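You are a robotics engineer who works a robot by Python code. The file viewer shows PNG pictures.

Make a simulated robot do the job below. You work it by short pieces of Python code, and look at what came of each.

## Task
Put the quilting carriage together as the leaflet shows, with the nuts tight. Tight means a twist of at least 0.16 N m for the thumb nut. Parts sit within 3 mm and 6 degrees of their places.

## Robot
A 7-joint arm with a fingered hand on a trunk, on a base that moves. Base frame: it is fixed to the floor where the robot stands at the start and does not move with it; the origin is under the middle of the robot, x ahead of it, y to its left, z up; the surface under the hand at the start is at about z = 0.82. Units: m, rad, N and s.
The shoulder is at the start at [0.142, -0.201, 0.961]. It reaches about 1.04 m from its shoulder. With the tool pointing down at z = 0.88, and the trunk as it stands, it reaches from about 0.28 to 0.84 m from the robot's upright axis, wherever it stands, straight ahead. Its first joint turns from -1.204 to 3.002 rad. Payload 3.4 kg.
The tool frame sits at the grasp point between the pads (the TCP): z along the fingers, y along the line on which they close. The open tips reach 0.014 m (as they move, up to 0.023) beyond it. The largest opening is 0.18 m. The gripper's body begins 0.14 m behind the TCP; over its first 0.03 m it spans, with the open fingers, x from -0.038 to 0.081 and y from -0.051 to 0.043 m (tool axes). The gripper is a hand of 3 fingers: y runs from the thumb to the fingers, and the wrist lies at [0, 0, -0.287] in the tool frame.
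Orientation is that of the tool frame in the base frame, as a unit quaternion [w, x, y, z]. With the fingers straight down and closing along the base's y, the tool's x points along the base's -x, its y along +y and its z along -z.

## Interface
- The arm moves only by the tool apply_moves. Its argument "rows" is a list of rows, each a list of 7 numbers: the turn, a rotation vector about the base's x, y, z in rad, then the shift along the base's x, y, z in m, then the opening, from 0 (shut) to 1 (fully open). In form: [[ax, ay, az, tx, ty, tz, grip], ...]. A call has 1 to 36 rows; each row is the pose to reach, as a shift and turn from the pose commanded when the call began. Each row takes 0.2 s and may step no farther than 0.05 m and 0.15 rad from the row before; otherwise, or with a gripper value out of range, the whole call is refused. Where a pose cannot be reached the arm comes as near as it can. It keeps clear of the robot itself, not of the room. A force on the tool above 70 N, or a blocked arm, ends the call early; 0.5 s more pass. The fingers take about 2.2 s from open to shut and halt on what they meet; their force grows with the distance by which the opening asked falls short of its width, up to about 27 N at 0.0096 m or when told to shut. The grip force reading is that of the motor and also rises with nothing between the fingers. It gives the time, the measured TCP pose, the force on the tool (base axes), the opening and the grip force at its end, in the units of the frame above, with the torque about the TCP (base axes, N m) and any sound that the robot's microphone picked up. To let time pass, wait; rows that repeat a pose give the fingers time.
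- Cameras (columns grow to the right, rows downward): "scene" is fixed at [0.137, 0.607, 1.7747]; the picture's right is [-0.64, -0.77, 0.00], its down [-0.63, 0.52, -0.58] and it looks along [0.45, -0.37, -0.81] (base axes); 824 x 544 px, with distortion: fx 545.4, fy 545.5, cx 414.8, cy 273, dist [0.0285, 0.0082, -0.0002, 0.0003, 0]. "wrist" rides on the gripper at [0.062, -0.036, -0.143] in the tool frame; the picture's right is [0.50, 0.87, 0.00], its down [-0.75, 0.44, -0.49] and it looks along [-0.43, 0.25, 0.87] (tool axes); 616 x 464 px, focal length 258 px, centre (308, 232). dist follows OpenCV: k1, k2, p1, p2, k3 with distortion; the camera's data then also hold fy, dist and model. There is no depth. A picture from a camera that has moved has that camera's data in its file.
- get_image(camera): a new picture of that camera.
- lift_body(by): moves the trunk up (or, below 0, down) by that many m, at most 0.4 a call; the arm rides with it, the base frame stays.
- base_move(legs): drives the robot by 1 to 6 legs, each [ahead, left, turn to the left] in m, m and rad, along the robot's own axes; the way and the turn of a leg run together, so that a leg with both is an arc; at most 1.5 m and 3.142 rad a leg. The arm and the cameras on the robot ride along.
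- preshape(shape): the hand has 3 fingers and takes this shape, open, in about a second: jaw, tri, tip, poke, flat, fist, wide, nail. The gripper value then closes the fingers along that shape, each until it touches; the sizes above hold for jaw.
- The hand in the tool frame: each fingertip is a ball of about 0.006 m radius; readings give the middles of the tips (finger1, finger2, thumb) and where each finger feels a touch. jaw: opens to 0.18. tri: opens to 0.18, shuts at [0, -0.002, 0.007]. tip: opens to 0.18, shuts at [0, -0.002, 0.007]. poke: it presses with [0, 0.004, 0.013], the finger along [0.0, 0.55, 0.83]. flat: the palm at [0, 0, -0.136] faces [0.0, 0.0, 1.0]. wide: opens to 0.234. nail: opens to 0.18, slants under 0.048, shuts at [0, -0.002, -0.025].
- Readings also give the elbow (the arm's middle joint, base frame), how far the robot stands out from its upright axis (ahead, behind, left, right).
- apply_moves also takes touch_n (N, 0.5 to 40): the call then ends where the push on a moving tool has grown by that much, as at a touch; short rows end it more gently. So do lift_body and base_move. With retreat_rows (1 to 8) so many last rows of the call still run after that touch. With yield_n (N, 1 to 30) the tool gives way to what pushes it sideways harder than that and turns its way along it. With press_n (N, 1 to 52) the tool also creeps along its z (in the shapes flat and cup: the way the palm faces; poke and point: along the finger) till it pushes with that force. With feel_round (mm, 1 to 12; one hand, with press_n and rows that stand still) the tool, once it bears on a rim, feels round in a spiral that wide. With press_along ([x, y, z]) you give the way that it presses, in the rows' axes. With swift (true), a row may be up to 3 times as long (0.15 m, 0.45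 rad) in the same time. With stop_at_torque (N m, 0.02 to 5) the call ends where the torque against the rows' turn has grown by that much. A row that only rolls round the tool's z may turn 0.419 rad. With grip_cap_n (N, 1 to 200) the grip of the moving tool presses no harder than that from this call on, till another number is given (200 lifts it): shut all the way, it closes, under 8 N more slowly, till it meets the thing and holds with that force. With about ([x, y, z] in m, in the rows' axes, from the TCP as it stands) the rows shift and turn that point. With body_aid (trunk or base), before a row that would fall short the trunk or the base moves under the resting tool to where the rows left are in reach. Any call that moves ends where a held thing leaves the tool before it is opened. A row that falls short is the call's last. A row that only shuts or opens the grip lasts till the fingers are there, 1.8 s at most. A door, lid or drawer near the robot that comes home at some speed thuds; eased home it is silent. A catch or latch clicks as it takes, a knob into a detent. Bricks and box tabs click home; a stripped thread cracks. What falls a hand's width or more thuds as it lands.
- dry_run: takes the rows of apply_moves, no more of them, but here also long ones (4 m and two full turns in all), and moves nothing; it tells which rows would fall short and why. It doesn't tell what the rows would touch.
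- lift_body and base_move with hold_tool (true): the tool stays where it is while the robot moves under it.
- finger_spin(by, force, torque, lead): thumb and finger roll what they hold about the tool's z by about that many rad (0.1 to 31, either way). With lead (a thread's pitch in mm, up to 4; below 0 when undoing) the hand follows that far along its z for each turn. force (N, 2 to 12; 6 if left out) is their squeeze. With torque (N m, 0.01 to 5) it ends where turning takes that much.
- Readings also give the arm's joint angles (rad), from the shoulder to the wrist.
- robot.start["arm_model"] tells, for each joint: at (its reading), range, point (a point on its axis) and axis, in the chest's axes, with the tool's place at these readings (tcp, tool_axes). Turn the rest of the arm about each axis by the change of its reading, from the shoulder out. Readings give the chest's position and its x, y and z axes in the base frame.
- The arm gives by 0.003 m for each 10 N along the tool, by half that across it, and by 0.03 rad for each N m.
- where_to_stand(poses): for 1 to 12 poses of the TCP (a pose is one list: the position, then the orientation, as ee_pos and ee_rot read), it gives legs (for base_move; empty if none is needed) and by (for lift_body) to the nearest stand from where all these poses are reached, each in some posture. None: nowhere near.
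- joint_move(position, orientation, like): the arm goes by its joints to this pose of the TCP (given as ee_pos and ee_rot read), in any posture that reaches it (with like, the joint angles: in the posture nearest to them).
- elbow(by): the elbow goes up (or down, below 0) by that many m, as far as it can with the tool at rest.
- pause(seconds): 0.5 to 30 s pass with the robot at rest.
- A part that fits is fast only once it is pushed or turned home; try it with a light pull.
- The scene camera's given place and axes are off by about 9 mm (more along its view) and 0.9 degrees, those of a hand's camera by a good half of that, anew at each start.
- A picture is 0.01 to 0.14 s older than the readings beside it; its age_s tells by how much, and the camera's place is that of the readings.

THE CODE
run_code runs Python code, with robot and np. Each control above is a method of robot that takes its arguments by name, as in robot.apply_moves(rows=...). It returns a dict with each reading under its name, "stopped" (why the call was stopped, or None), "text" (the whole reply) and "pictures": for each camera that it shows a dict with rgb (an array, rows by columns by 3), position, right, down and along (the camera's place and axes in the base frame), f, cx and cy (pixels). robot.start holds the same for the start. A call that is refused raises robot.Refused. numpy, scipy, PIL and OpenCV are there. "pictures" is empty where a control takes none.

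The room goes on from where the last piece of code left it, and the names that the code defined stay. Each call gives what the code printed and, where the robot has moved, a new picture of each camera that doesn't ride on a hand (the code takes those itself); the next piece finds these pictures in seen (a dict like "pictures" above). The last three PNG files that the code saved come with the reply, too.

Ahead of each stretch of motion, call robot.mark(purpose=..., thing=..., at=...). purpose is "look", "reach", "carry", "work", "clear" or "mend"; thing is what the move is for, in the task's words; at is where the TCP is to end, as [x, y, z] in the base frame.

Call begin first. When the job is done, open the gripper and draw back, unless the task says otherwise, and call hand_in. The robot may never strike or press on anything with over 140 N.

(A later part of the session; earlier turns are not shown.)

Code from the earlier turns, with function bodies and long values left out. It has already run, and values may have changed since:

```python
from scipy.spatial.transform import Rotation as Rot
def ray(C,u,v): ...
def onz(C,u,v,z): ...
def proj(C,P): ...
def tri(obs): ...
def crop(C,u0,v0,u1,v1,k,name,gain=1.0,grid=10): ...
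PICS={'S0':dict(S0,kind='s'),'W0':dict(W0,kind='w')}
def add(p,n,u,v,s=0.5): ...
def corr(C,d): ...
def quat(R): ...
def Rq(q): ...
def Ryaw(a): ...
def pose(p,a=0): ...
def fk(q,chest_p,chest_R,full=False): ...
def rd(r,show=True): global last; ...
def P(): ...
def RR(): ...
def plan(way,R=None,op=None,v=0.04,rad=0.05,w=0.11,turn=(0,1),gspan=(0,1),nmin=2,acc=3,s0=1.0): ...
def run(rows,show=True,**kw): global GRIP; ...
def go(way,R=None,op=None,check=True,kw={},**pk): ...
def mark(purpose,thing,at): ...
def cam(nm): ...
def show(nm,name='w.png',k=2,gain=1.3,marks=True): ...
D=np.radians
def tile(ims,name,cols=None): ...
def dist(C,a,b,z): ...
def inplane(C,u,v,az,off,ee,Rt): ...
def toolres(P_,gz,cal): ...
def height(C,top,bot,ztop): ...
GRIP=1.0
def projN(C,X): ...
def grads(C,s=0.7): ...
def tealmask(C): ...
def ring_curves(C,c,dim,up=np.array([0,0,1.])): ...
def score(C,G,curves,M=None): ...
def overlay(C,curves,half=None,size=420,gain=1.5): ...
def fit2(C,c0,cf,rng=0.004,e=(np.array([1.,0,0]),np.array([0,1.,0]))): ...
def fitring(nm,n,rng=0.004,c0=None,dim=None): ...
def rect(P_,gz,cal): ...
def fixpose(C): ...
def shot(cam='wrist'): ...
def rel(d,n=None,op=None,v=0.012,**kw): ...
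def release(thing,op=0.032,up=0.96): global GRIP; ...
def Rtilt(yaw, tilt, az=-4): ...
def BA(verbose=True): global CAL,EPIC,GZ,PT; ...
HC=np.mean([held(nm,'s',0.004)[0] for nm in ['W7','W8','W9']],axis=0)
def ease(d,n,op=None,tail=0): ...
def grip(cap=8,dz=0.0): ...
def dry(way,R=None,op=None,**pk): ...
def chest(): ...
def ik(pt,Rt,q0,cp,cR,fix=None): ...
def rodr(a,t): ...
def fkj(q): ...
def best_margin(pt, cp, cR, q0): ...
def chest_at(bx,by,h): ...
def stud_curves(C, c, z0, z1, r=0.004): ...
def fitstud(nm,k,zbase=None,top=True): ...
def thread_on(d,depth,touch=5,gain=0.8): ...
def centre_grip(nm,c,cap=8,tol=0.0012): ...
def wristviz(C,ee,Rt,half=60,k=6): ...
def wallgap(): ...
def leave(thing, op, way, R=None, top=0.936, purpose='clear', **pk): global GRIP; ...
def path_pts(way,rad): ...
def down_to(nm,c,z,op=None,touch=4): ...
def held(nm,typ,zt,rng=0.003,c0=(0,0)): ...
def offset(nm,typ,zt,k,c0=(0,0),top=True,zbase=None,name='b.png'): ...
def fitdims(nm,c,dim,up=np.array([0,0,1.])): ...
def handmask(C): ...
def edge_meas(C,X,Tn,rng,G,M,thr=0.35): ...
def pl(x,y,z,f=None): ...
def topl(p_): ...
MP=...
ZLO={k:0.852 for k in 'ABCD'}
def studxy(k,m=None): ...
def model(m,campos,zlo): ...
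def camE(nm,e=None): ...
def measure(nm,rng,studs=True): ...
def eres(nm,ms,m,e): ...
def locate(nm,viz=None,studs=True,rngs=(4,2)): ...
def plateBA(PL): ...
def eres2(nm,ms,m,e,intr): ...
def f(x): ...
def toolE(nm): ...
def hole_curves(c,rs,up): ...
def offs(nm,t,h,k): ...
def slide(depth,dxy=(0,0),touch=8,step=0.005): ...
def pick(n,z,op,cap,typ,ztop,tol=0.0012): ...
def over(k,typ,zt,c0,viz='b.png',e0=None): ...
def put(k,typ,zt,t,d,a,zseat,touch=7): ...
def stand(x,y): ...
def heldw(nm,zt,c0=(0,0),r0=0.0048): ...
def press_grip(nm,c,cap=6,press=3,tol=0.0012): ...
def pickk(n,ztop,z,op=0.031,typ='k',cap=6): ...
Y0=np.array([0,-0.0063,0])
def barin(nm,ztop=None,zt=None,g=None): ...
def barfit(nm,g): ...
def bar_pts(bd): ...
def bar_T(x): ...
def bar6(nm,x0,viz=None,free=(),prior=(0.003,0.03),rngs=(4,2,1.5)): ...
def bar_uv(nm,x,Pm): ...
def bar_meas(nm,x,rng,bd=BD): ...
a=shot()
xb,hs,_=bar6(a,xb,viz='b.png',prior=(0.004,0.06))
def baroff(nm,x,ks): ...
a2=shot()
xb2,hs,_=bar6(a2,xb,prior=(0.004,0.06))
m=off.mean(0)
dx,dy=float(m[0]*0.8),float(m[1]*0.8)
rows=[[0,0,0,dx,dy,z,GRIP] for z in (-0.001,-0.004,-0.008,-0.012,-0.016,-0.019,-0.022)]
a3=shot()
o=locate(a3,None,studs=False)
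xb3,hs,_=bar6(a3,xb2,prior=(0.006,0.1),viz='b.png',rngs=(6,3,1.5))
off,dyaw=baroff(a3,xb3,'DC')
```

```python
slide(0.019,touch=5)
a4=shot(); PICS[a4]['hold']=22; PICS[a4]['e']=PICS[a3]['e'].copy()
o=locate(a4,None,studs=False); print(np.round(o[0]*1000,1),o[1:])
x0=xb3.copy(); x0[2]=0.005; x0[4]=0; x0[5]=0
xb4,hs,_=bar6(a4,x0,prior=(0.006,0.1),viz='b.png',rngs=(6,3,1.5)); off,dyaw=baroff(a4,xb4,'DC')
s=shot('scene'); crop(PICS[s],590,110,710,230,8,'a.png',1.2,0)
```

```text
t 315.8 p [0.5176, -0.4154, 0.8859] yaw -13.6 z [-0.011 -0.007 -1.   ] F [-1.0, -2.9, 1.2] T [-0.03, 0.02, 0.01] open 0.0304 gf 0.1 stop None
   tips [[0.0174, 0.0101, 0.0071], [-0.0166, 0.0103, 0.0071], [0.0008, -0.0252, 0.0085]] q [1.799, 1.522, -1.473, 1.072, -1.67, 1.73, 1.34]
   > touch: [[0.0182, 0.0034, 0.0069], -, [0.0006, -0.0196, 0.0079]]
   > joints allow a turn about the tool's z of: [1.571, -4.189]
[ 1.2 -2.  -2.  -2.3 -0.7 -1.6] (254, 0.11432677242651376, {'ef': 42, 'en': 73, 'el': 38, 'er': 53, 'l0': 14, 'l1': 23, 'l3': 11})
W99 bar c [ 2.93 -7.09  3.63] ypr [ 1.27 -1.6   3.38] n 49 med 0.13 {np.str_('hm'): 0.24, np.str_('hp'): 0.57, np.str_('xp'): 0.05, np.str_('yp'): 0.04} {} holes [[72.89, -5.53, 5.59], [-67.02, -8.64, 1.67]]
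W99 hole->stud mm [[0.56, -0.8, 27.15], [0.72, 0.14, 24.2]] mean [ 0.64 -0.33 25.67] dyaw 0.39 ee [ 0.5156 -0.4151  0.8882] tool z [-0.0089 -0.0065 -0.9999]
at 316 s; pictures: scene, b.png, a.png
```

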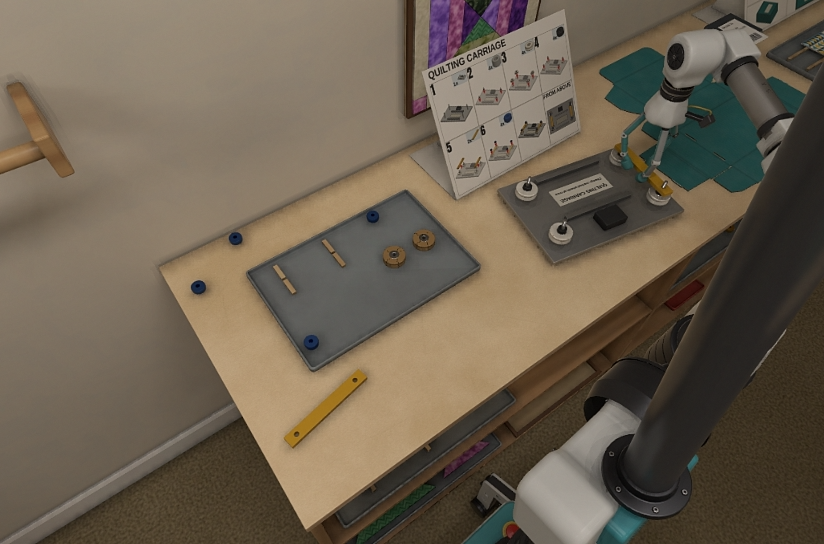

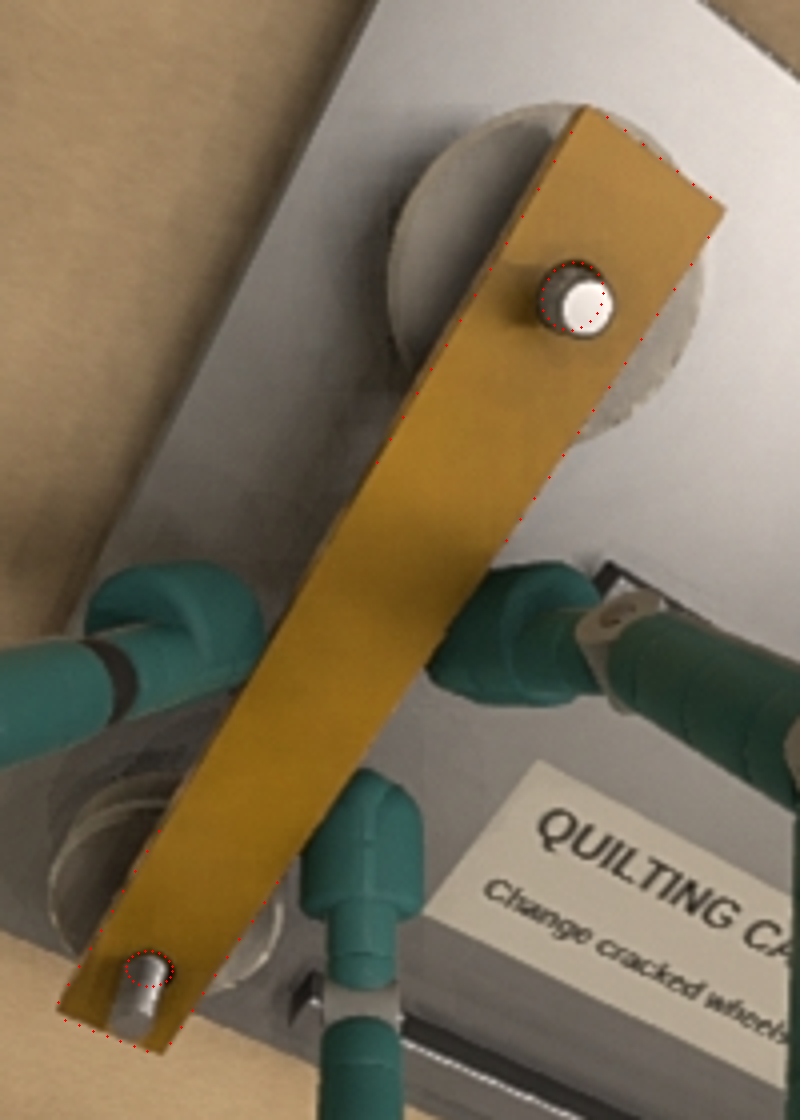

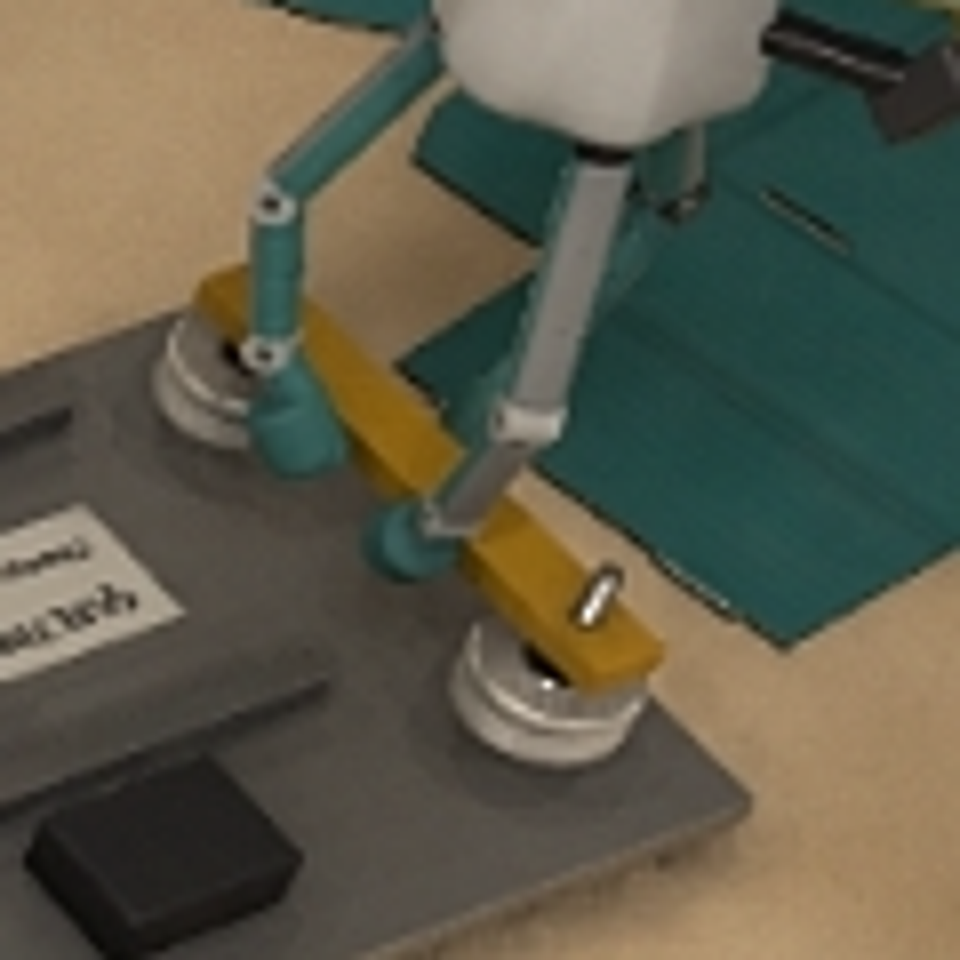

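```python
release('yellow bar',0.048,0.935)
ZLO['C']=ZLO['D']=0.885
a=shot(); o=locate(a,None); print(np.round(o[0]*1000,1),o[1:])
def barworld(nm,ks,ztop=0.883,viz='b.png'):
    ee,Rt=toolE(nm); c=np.r_[(studxy(ks[0])+studxy(ks[1]))/2,ztop]; v=np.r_[studxy(ks[0])-studxy(ks[1]),0]; v/=np.linalg.norm(v)
    Rw=np.array([v,np.cross([0,0,-1.],v),[0,0,-1.]]).T
    x0=np.r_[Rt.T@(c-ee),Rot.from_matrix(Rt.T@Rw).as_euler('ZYX')]
    x,hs,_=bar6(nm,x0,prior=(0.004,0.03),viz=viz,rngs=(3,2,1.5)); W=[ee+Rt@h for h in hs]; print('holes world',np.round(W,4).tolist(),'studs',[np.round(studxy(k),4).tolist() for k in ks]); return W
barworld(a,'DC'); show(a,'w.png',marks=False)
s=shot('scene'); crop(PICS[s],590,110,710,230,8,'a.png',1.2,0)
```

```text
t 317.7 p [0.5169, -0.4163, 0.9364] yaw -13.6 z [-0.011 -0.005 -1.   ] F [0.1, -0.1, -0.4] T [0.01, 0.03, -0.01] open 0.0493 gf 0.1 stop None
   tips [[0.026, 0.0144, 0.0077], [-0.0257, 0.015, 0.0069], [-0.0005, -0.0315, 0.0081]] q [1.869, 1.492, -1.395, 1.04, -1.744, 1.857, 1.319]
   > joints allow a turn about the tool's z of: [1.571, -4.189]
[ 1.9 -1.7 -0.3 -1.5  1.3  0.3] (296, 0.11802649728645218, {'ef': 47, 'en': 90, 'el': 30, 'er': 59, 'l0': 15, 'l1': 27, 'l3': 7})
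W101 bar c [ 2.47 -7.79 50.89] ypr [ 1.04 -0.71  2.5 ] n 55 med 0.14 {np.str_('hm'): 0.16, np.str_('hp'): 0.52, np.str_('xp'): 0.06, np.str_('yp'): 0.07} {} holes [[72.45, -6.52, 51.76], [-67.51, -9.05, 50.03]]
holes world [[0.4439, -0.4039, 0.8847], [0.5793, -0.4395, 0.8852]] studs [[0.444, -0.4046], [0.5794, -0.4397]]
at 318 s; pictures: scene, b.png, w.png, a.png
```

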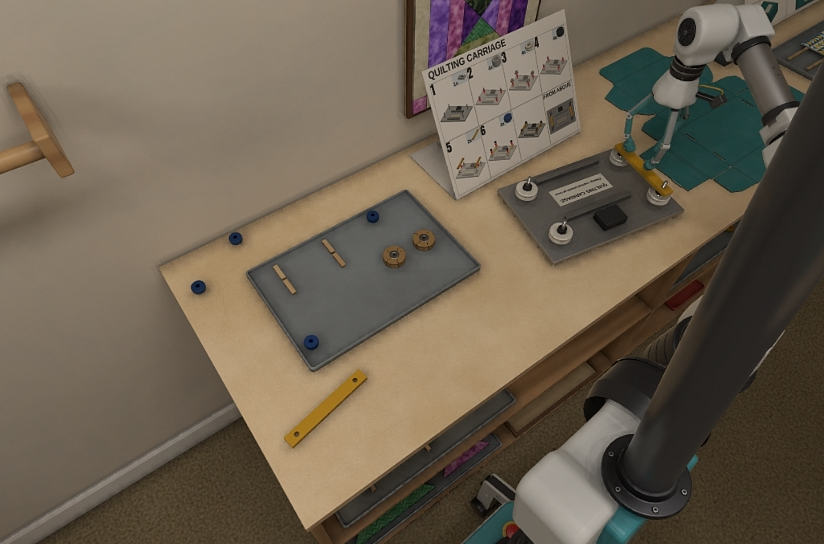

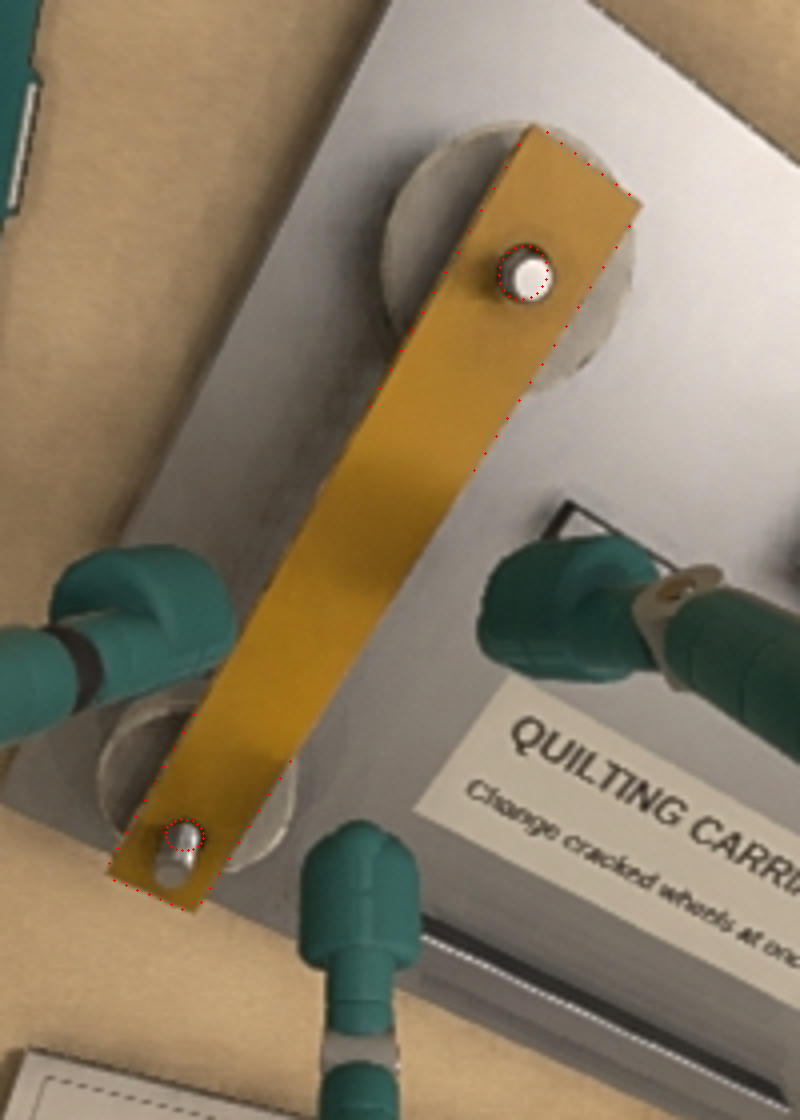

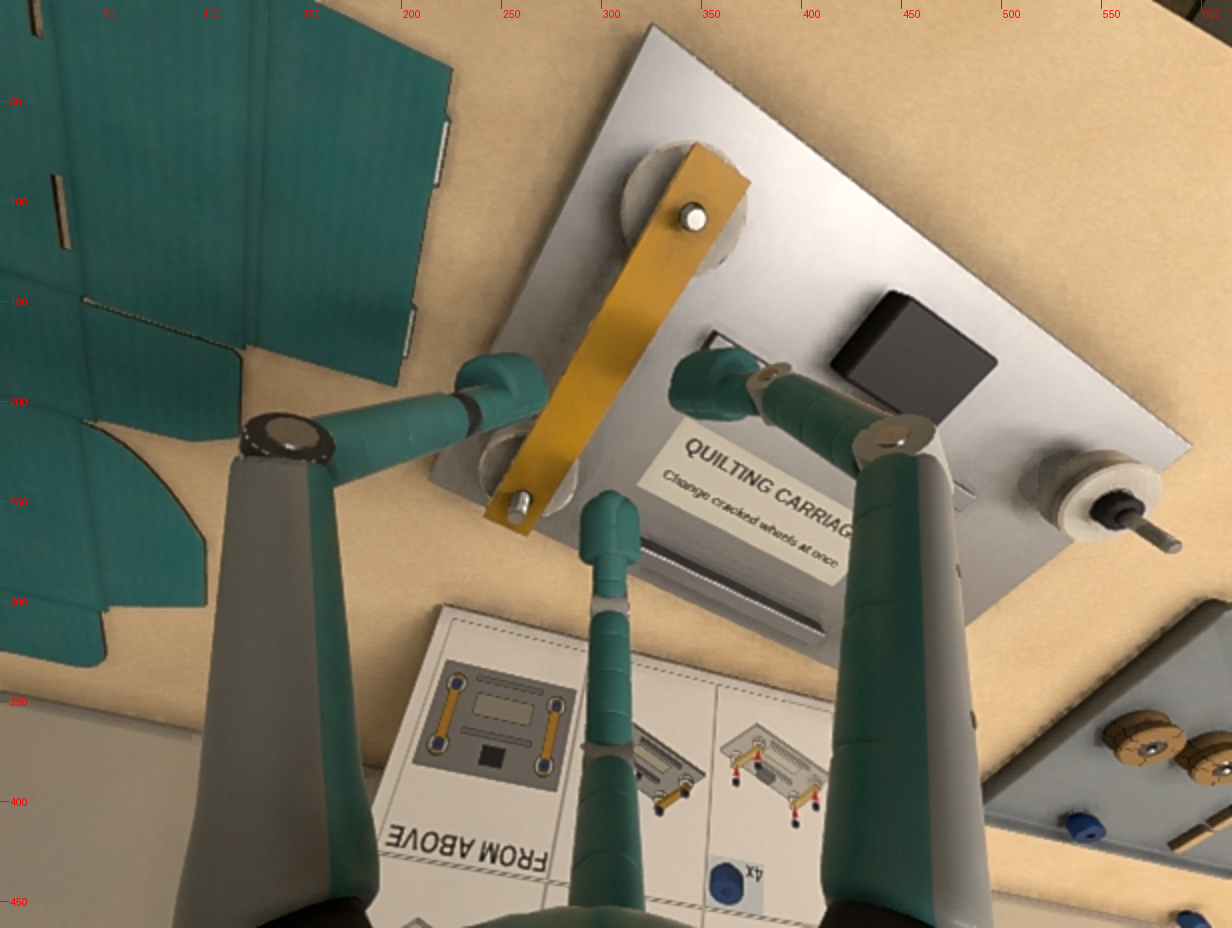

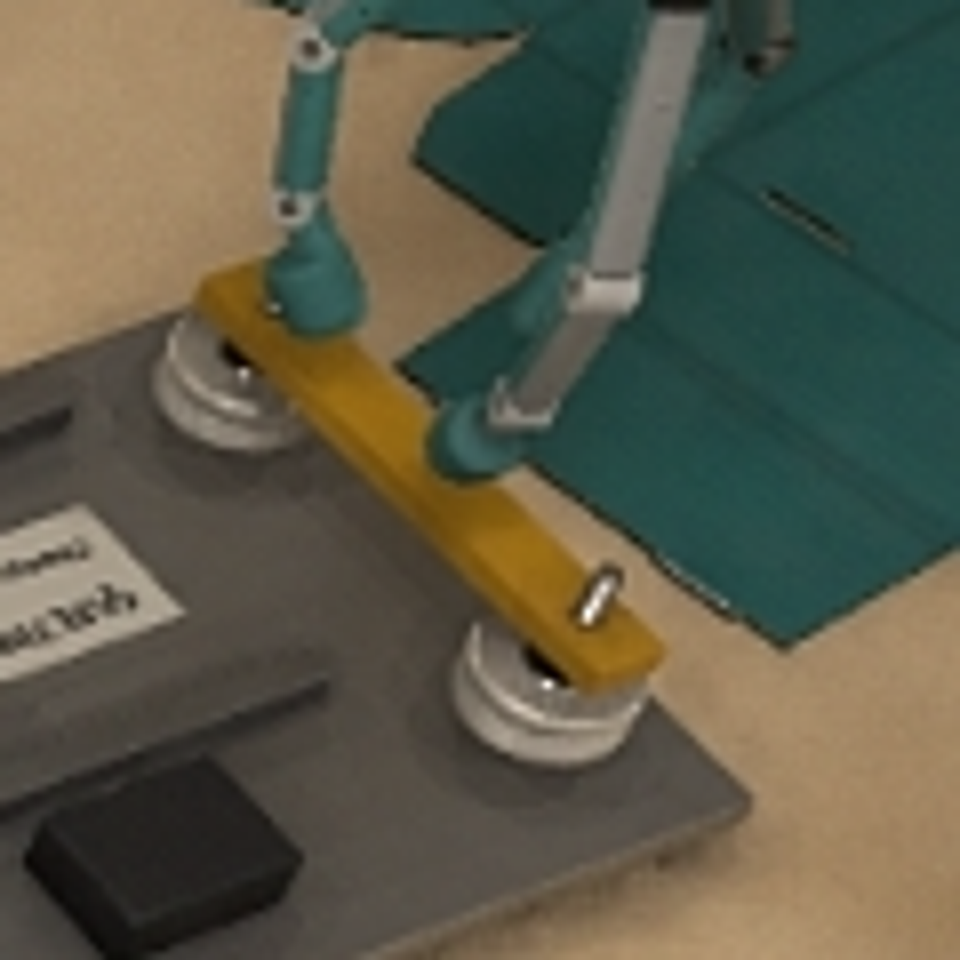

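```python
R2=Ryaw(D(96.9)); c2=np.array([0.5237,0.4697,0.8282]); t2=c2-R2@np.array([HC[0],HC[1]+Y0[1],0])
way=[[0.53,-0.30,0.95],[0.56,0.05,0.95],[t2[0]+0.005,t2[1]-0.04,0.90],[t2[0],t2[1],0.868]]
pk=dict(rad=[0.05,0.15,0.04],turn=(0.05,0.92),v=0.046)
print(dry(way,R2,0.052,**pk))
mark('reach','yellow bar',[t2[0],t2[1],0.835])
go(way,R2,0.052,**pk)
a=shot(); show(a,'w.png',marks=False)
C=PICS[a]; g=[C['R'].T@(np.array([*q,0.8282])-C['ee']) for q in [(0.532,0.4005),(0.5153,0.539)]]; print(np.round(g,4))
hs,ims=barin(a,ztop=0.8282,g=g); tile(ims,'a.png')
```

```text
(23, 'every row is in reach')
t 323.2 p [0.518, 0.4685, 0.8691] yaw 97.0 z [-0.004  0.001 -1.   ] F [0.2, 0.5, -0.5] T [0.02, 0.05, -0.01] open 0.0526 gf 0.0 stop None
   tips [[0.0279, 0.0157, 0.0073], [-0.0279, 0.0156, 0.007], [-0.0001, -0.0323, 0.0069]] q [1.747, 0.052, -1.515, 1.564, -1.541, 1.63, 1.382]
   > joints allow a turn about the tool's z of: [1.571, -4.363]
[[ 0.0687 -0.0046  0.0406]
 [-0.0708 -0.0046  0.0406]]
W103 holes in tool [[67.66, -2.44, 40.6], [-73.03, -2.72, 40.6]] len 0.1407 ang 0.11
at 323 s; pictures: scene, w.png, a.png
```

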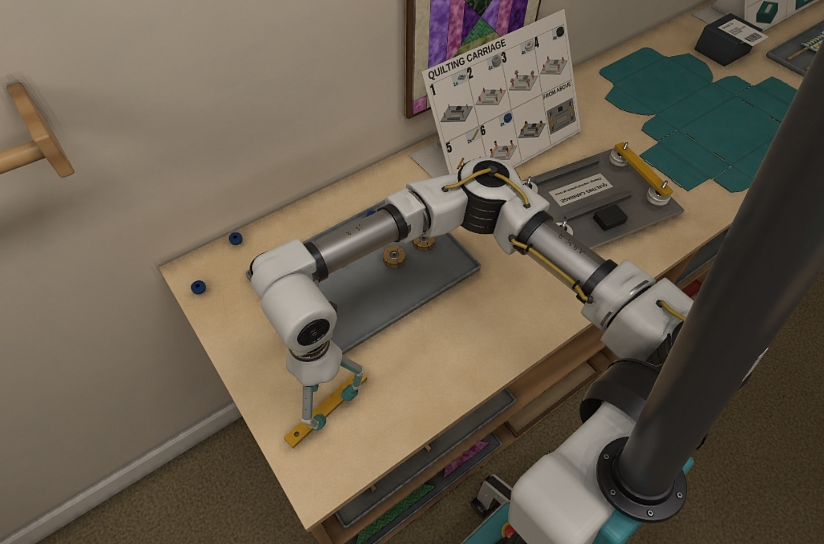

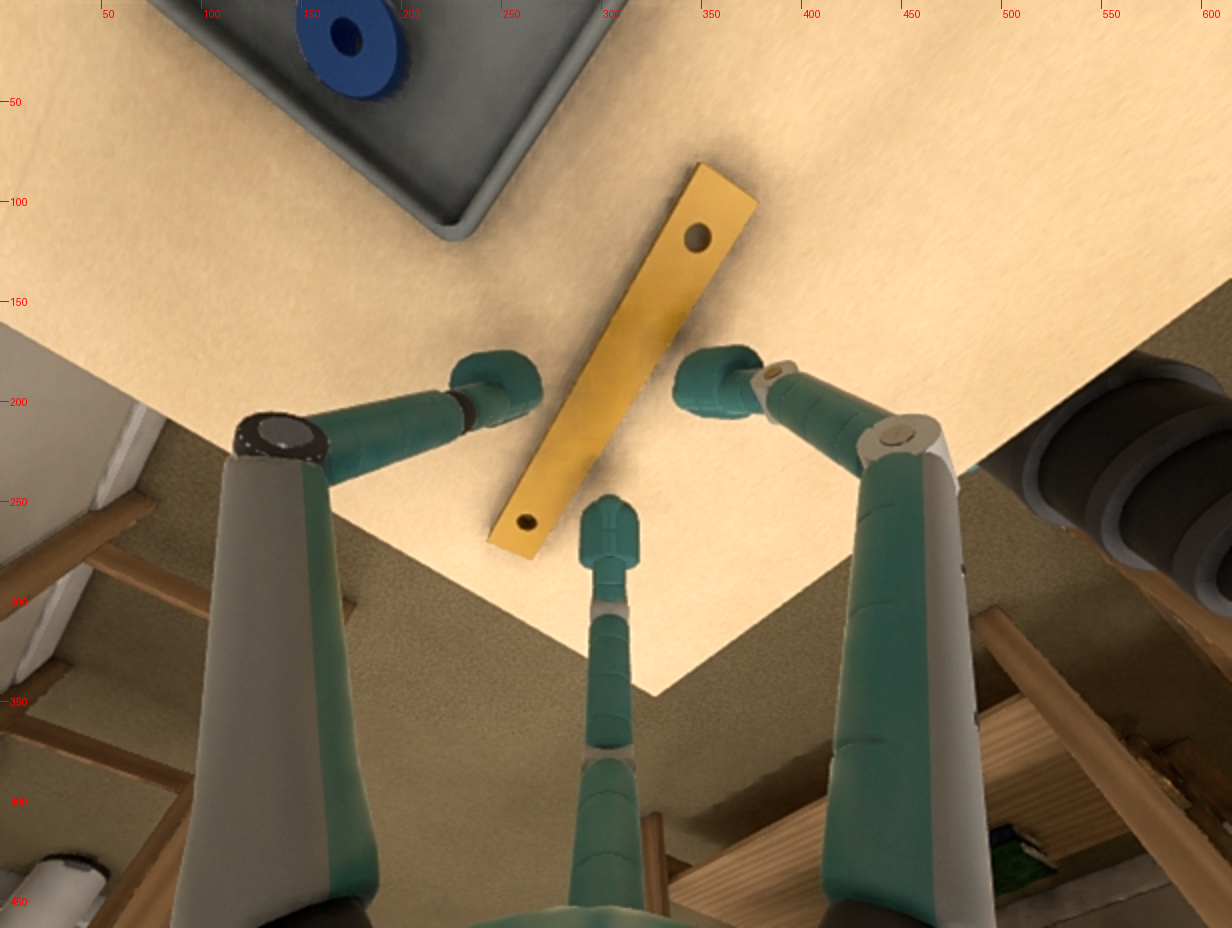

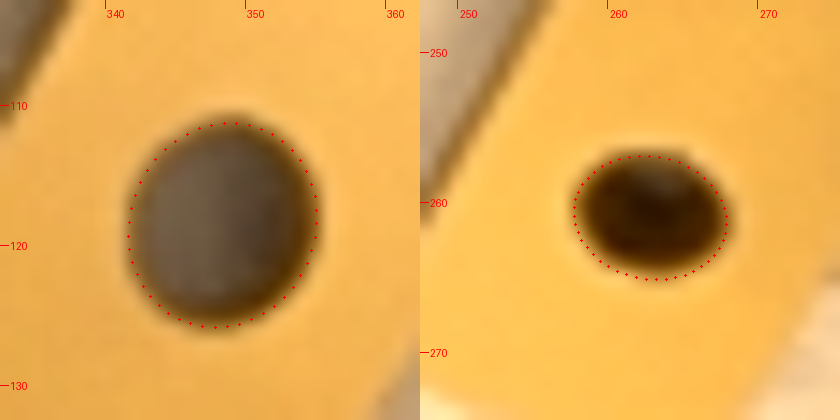

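```python
C=PICS[a]; cb=C['ee']+C['R']@((hs[0]+hs[1])/2); TB=np.array([-0.0003,-0.0063,0])
d=cb-(C['ee']+C['R']@TB); d[2]=0.8345-(C['ee'][2]+C['ee_read'][2])/2; print(cb,d)
run(ease(d,4,0.048),touch_n=3)
b=shot(); show(b,'w.png',marks=False)
hs,ims=barin(b,ztop=0.8282,g=[TB+[0.07,0,0],TB-[0.07,0,0]]); tile(ims,'a.png'); print(PICS[b]['ee'],(hs[0]+hs[1])/2)
```

```text
[0.5215 0.4711 0.8282] [-0.0042  0.0019 -0.0344]
t 325.5 p [0.5141, 0.4692, 0.8334] yaw 97.0 z [-0.004  0.001 -1.   ] F [0.6, 0.1, 2.6] T [0.02, -0.03, -0.01] open 0.0476 gf 0.2 stop stopped in row 4: the force on the tool changed by as much as was asked; the commanded pose now lies on the row's line, as far along as the tool got
   tips [[0.0271, 0.0153, 0.007], [-0.0267, 0.0143, 0.0075], [0.0002, -0.0317, 0.0076]] q [1.703, 0.049, -1.552, 1.578, -1.583, 1.59, 1.398]
   > touch: [-, [-0.0268, 0.0141, 0.0157], [-0.0001, -0.0331, 0.0149]]
   > joints allow a turn about the tool's z of: [1.571, -4.363]
   > stopped in row 4: the force on the tool changed by as much as was asked; the commanded pose now lies on the row's line, as far along as the tool got
W104 holes in tool [[69.82, -7.29, 7.13], [-70.76, -7.67, 7.13]] len 0.1406 ang 0.16
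[0.5144 0.4696 0.8353] [-0.0005 -0.0075  0.0071]
at 326 s; pictures: scene, w.png, a.png
```

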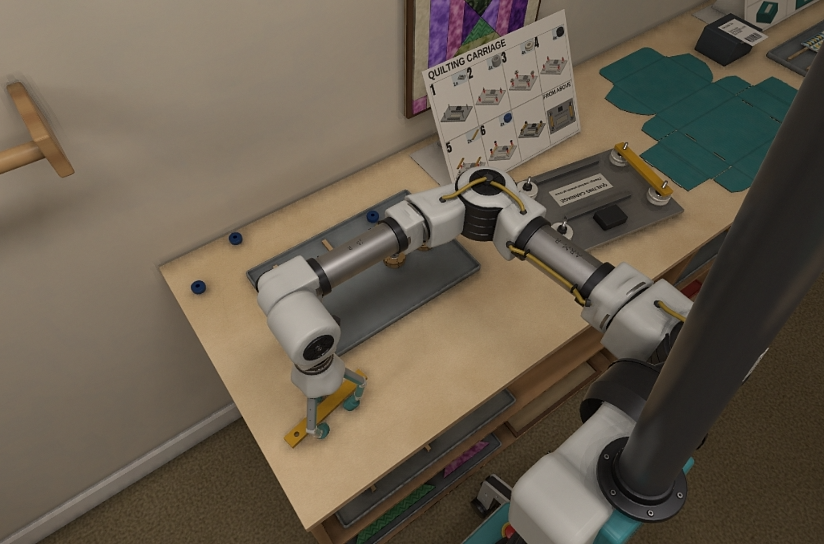

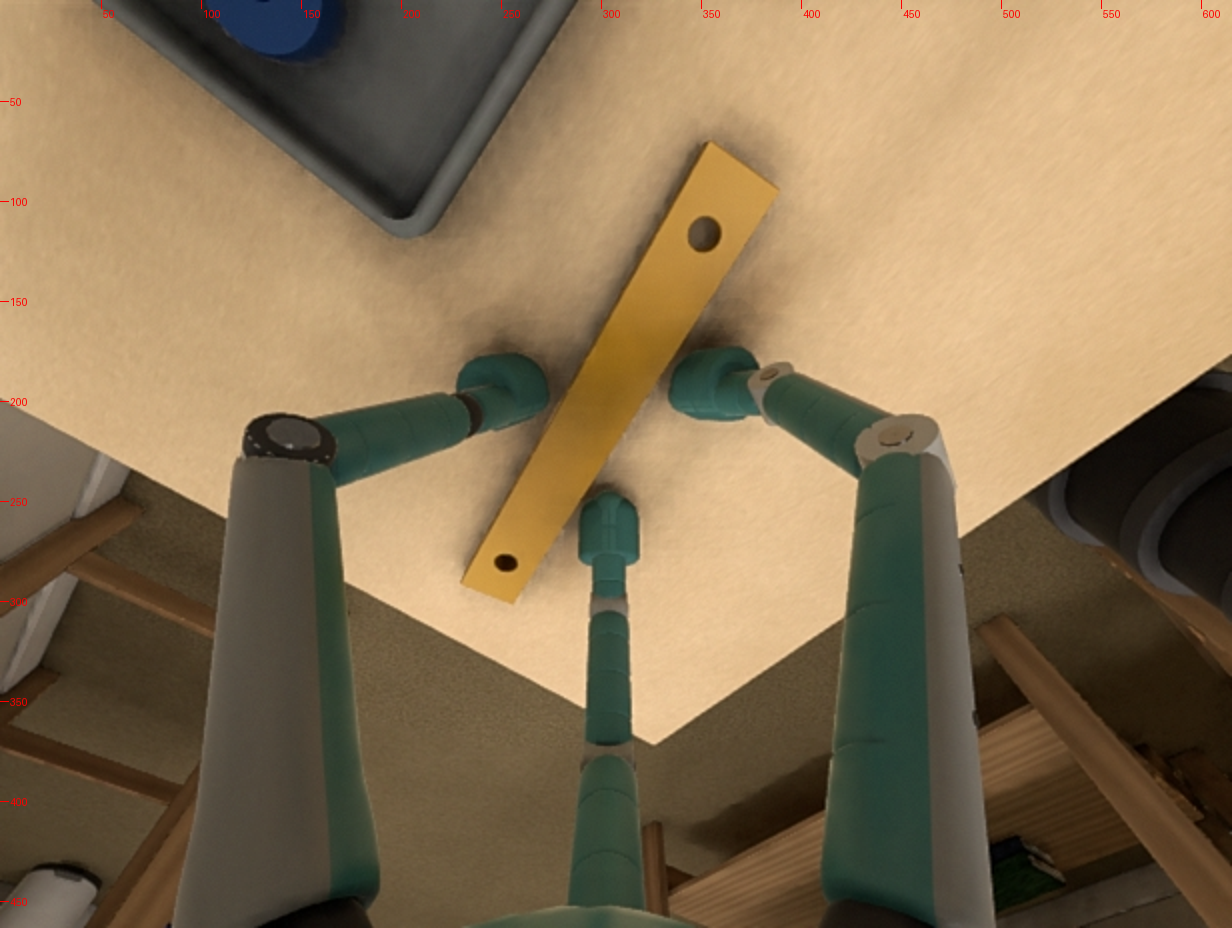

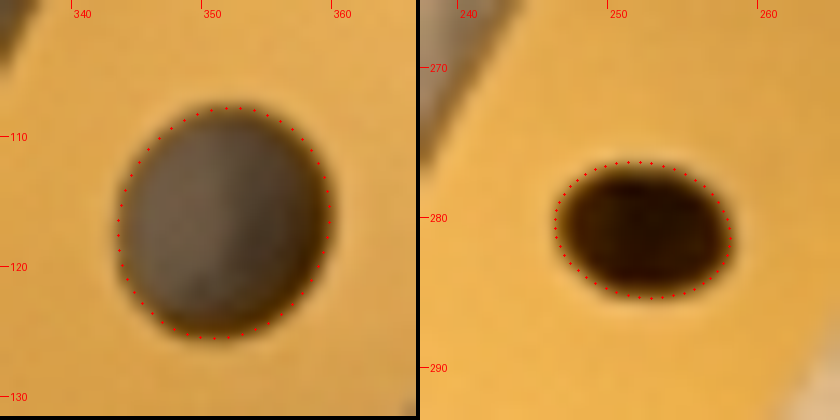

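```python
run([[0,0,0,0,0,0,0.026/0.18]],grip_cap_n=7,press_n=3)
b=shot(); show(b,'w.png',marks=False)
hs,ims=barin(b,ztop=0.8282,g=[TB+[0.07,0,0],TB-[0.07,0,0]]); tile(ims,'a.png'); print(PICS[b]['ee'],(hs[0]+hs[1])/2)
```

```text
t 326.5 p [0.5142, 0.4708, 0.8336] yaw 96.9 z [-0.003 -0.    -1.   ] F [1.2, 0.5, 1.6] T [0.0, -0.06, 0.02] open 0.0304 gf 6.8 stop None
   tips [[0.0145, 0.0109, 0.006], [-0.015, 0.0109, 0.0064], [0.0007, -0.0217, 0.0064]] q [1.703, 0.047, -1.553, 1.576, -1.587, 1.59, 1.4]
   > touch: [[0.014, 0.0064, 0.007], [-0.0151, 0.0069, 0.0063], [-0.0001, -0.0192, 0.0088]]
   > joints allow a turn about the tool's z of: [1.571, -4.363]
W105 holes in tool [[69.99, -4.88, 5.43], [-69.69, -4.15, 5.43]] len 0.1397 ang -0.3
[0.5145 0.4695 0.8336] [ 0.0001 -0.0045  0.0054]
at 326 s; pictures: scene, w.png, a.png
```

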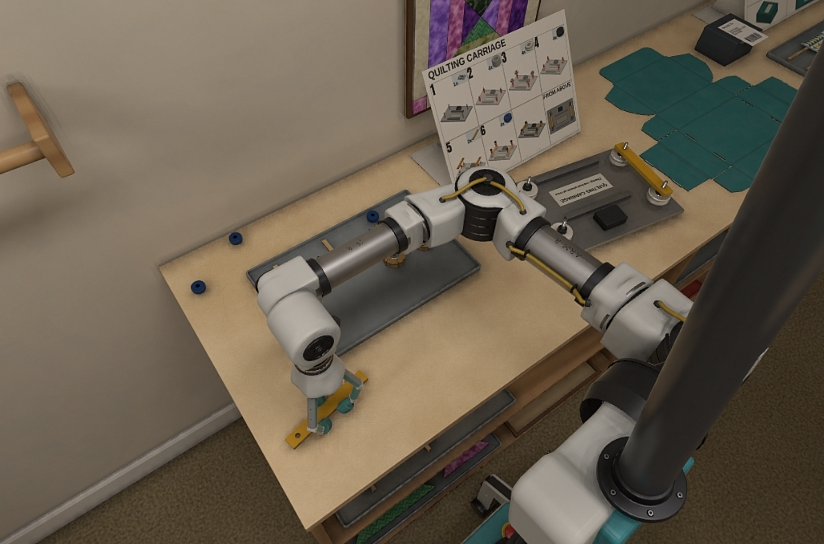

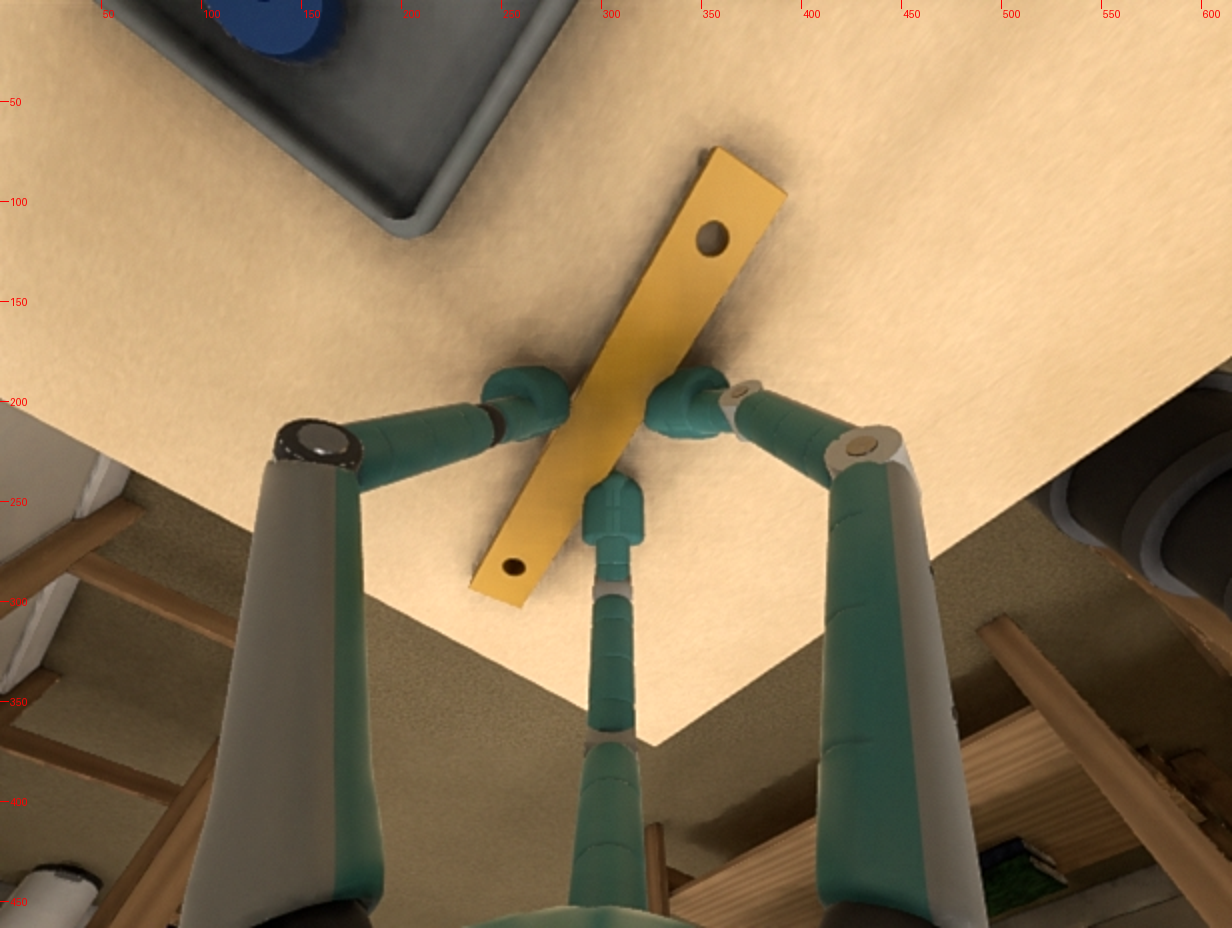

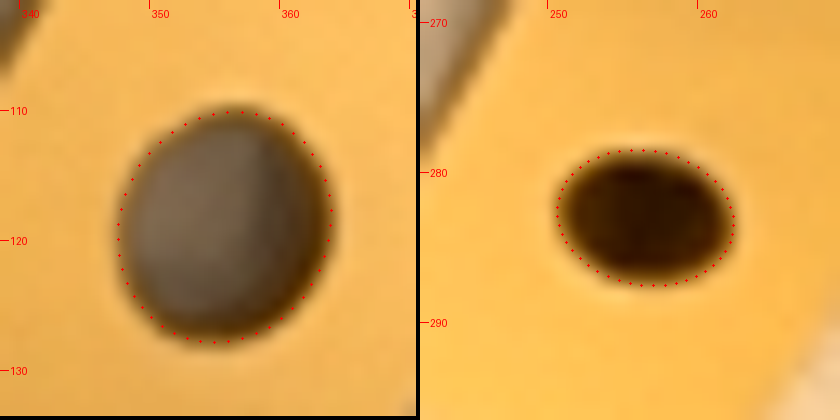

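```python
H=(studxy('A')+studxy('B'))/2
mark('carry','yellow bar',[H[0],H[1],0.934])
run([[0,0,0,0,0,z,GRIP] for z in (0.004,0.011,0.019)])
b=shot(); show(b,'w.png',marks=False)
xb,hs,_=bar6(b,[0,-0.0045,0.0055,0,0,0],viz='b.png',prior=(0.004,0.06))
```

```text
t 327.7 p [0.5134, 0.4696, 0.8532] yaw 97.1 z [-0.007  0.001 -1.   ] F [-1.2, -1.0, -0.8] T [0.03, -0.02, 0.01] open 0.0292 gf 6.9 stop None
   tips [[0.0118, 0.0107, 0.0057], [-0.0127, 0.0117, 0.0057], [-0.0002, -0.0221, 0.0074]] q [1.726, 0.047, -1.532, 1.578, -1.56, 1.611, 1.4]
   > touch: [[0.0115, 0.0061, 0.0063], [-0.0126, 0.0053, 0.0066], [0.0001, -0.018, 0.0067]]
   > joints allow a turn about the tool's z of: [1.571, -4.363]
W106 bar c [-0.38 -4.83  6.05] ypr [0.71 0.53 1.74] n 58 med 0.19 {np.str_('hm'): -0.21, np.str_('hp'): 0.11, np.str_('xm'): 0.21, np.str_('xp'): 0.08, np.str_('yp'): 0.08} {} holes [[69.61, -3.96, 5.4], [-70.37, -5.69, 6.7]]
at 328 s; pictures: scene, w.png, b.png
```

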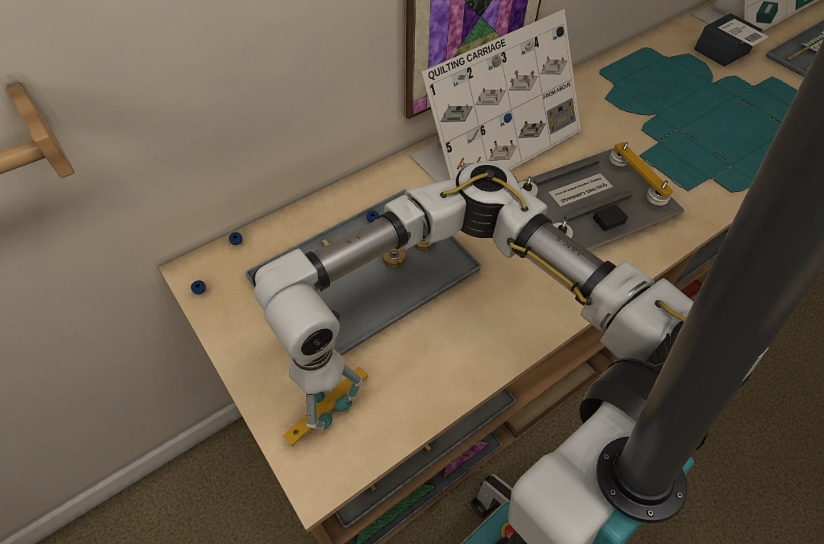

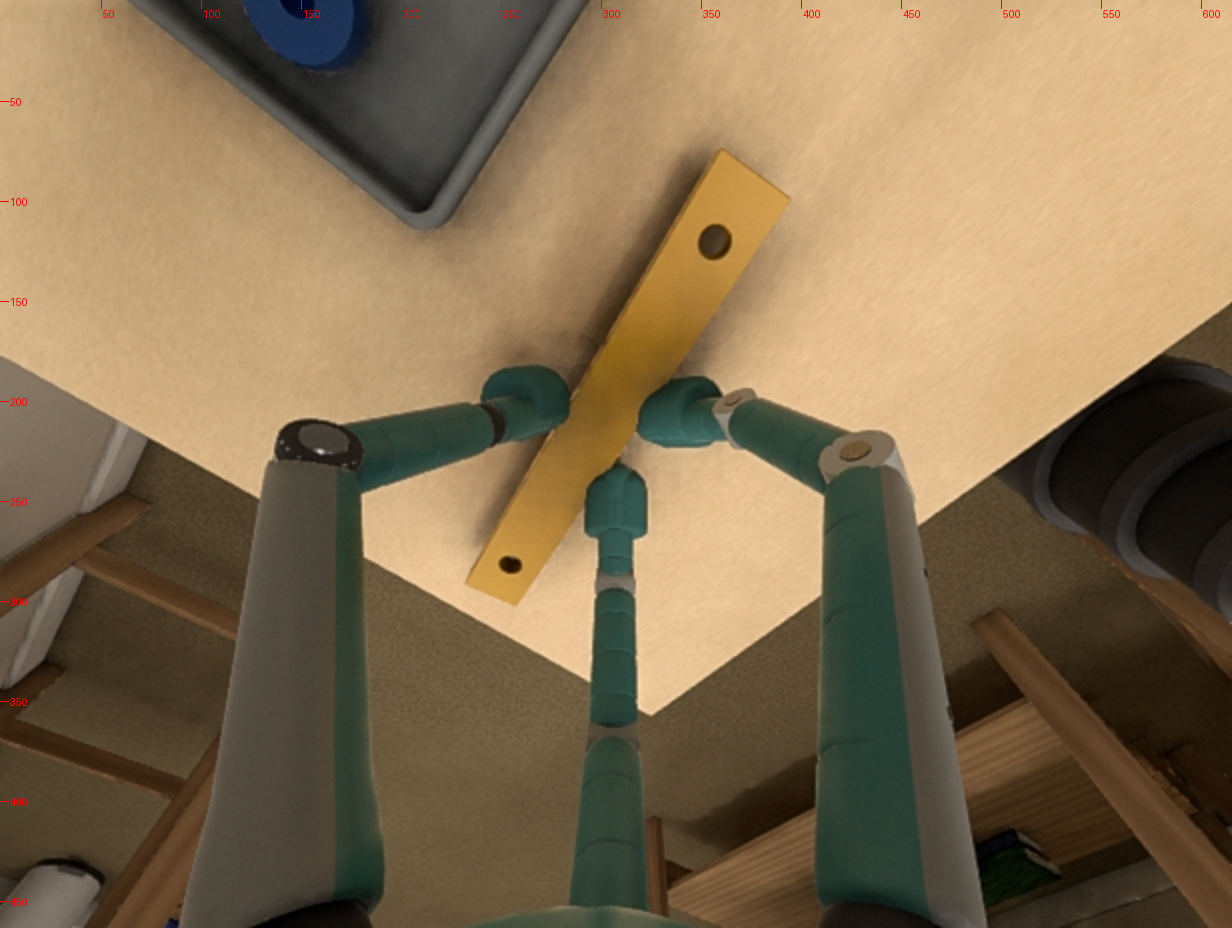

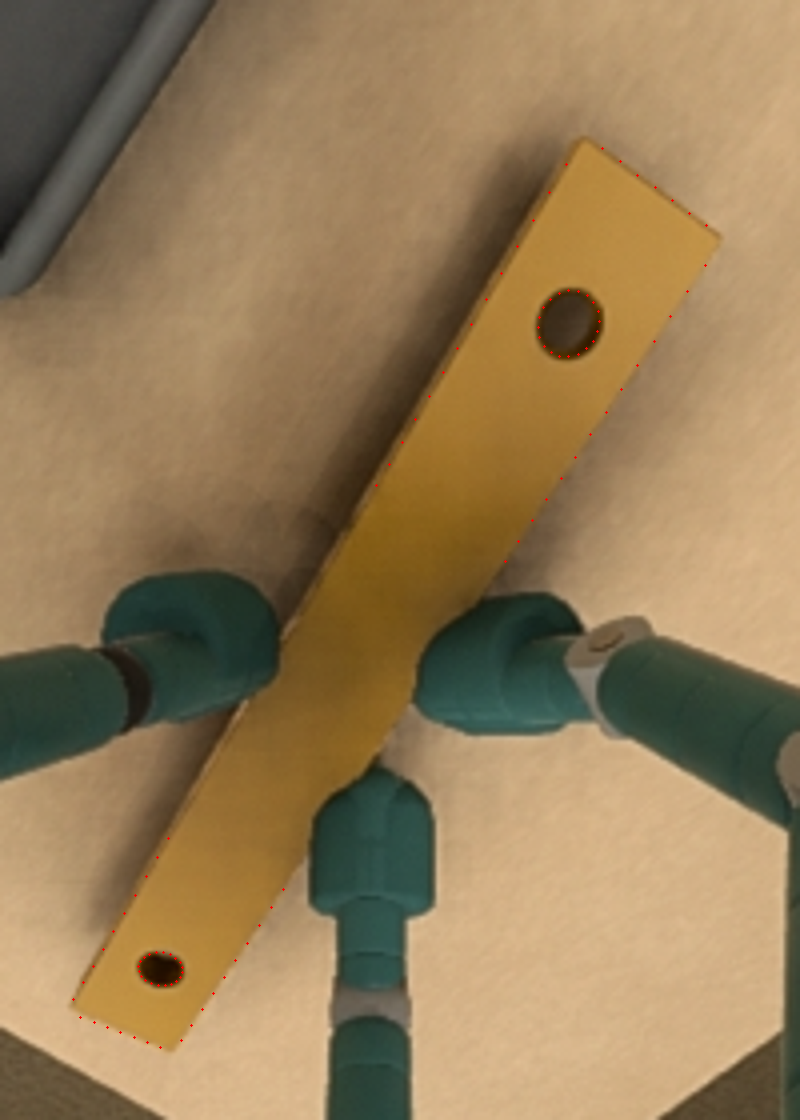

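```python
yawT=np.degrees(MP['th']+xb[3]); RT=Ryaw(D(yawT)); Ht=H-(RT@xb[:3])[:2]+[0.0015,0.001]
p=P(); way=[p+[0.002,-0.03,0.022],[0.53,0.20,0.89],[0.555,0.02,0.945],[Ht[0],Ht[1]+0.03,0.942],[Ht[0],Ht[1],0.932]]
pk=dict(rad=[0.02,0.1,0.06,0.015],turn=(0.03,0.92),v=0.036,w=0.105)
print(yawT,Ht,dry(way,RT,**pk))
mark('carry','yellow bar',way[-1])
go(way,RT,**pk)
a=shot(); PICS[a]['hold']=22
o=locate(a,'a.png',studs=False); print(np.round(o[0]*1000,1),o[1:])
xb,hs,_=bar6(a,xb,viz='b.png',prior=(0.004,0.06),rngs=(6,3,1.5)); off,dyaw=baroff(a,xb,'AB')
```

```text
-13.833902504469624 [ 0.5818 -0.1552] (23, 'every row is in reach')
t 333.4 p [0.5819, -0.1532, 0.9303] yaw -13.8 z [ 0.001 -0.006 -1.   ] F [-0.2, -0.6, -0.8] T [0.01, -0.01, 0.02] open 0.0287 gf 7.0 stop None
   tips [[0.0125, 0.0102, 0.0056], [-0.0125, 0.01, 0.0065], [-0.0002, -0.0221, 0.0074]] q [1.768, 1.344, -1.386, 1.606, -1.566, 1.808, 2.065]
   > touch: [[0.0116, 0.0062, 0.0052], [-0.0128, 0.0059, 0.0065], [0.0005, -0.0182, 0.0069]]
   > joints allow a turn about the tool's z of: [0.873, -5.061]
[ 1.4 -1.6  0.1 -1.6 -2.9  0.1] (216, 0.11261944712370667, {'ef': 41, 'en': 24, 'el': 39, 'l0': 40, 'l1': 40, 'l2': 16, 'l3': 16})
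W107 bar c [-0.54 -5.51  6.19] ypr [0.08 0.66 1.23] n 71 med 0.16 {np.str_('hm'): -0.02, np.str_('hp'): 0.43, np.str_('xm'): 0.37, np.str_('xp'): 0.08, np.str_('yp'): 0.11} {} holes [[69.45, -5.41, 5.38], [-70.54, -5.6, 7.0]]
W107 hole->stud mm [[-0.17, -1.88, -14.53], [-0.61, -3.13, -13.55]] mean [ -0.39  -2.51 -14.04] dyaw -0.54 ee [ 0.5808 -0.1527  0.9305] tool z [ 0.0025 -0.0087 -1.    ]
at 333 s; pictures: scene, a.png, b.png
```

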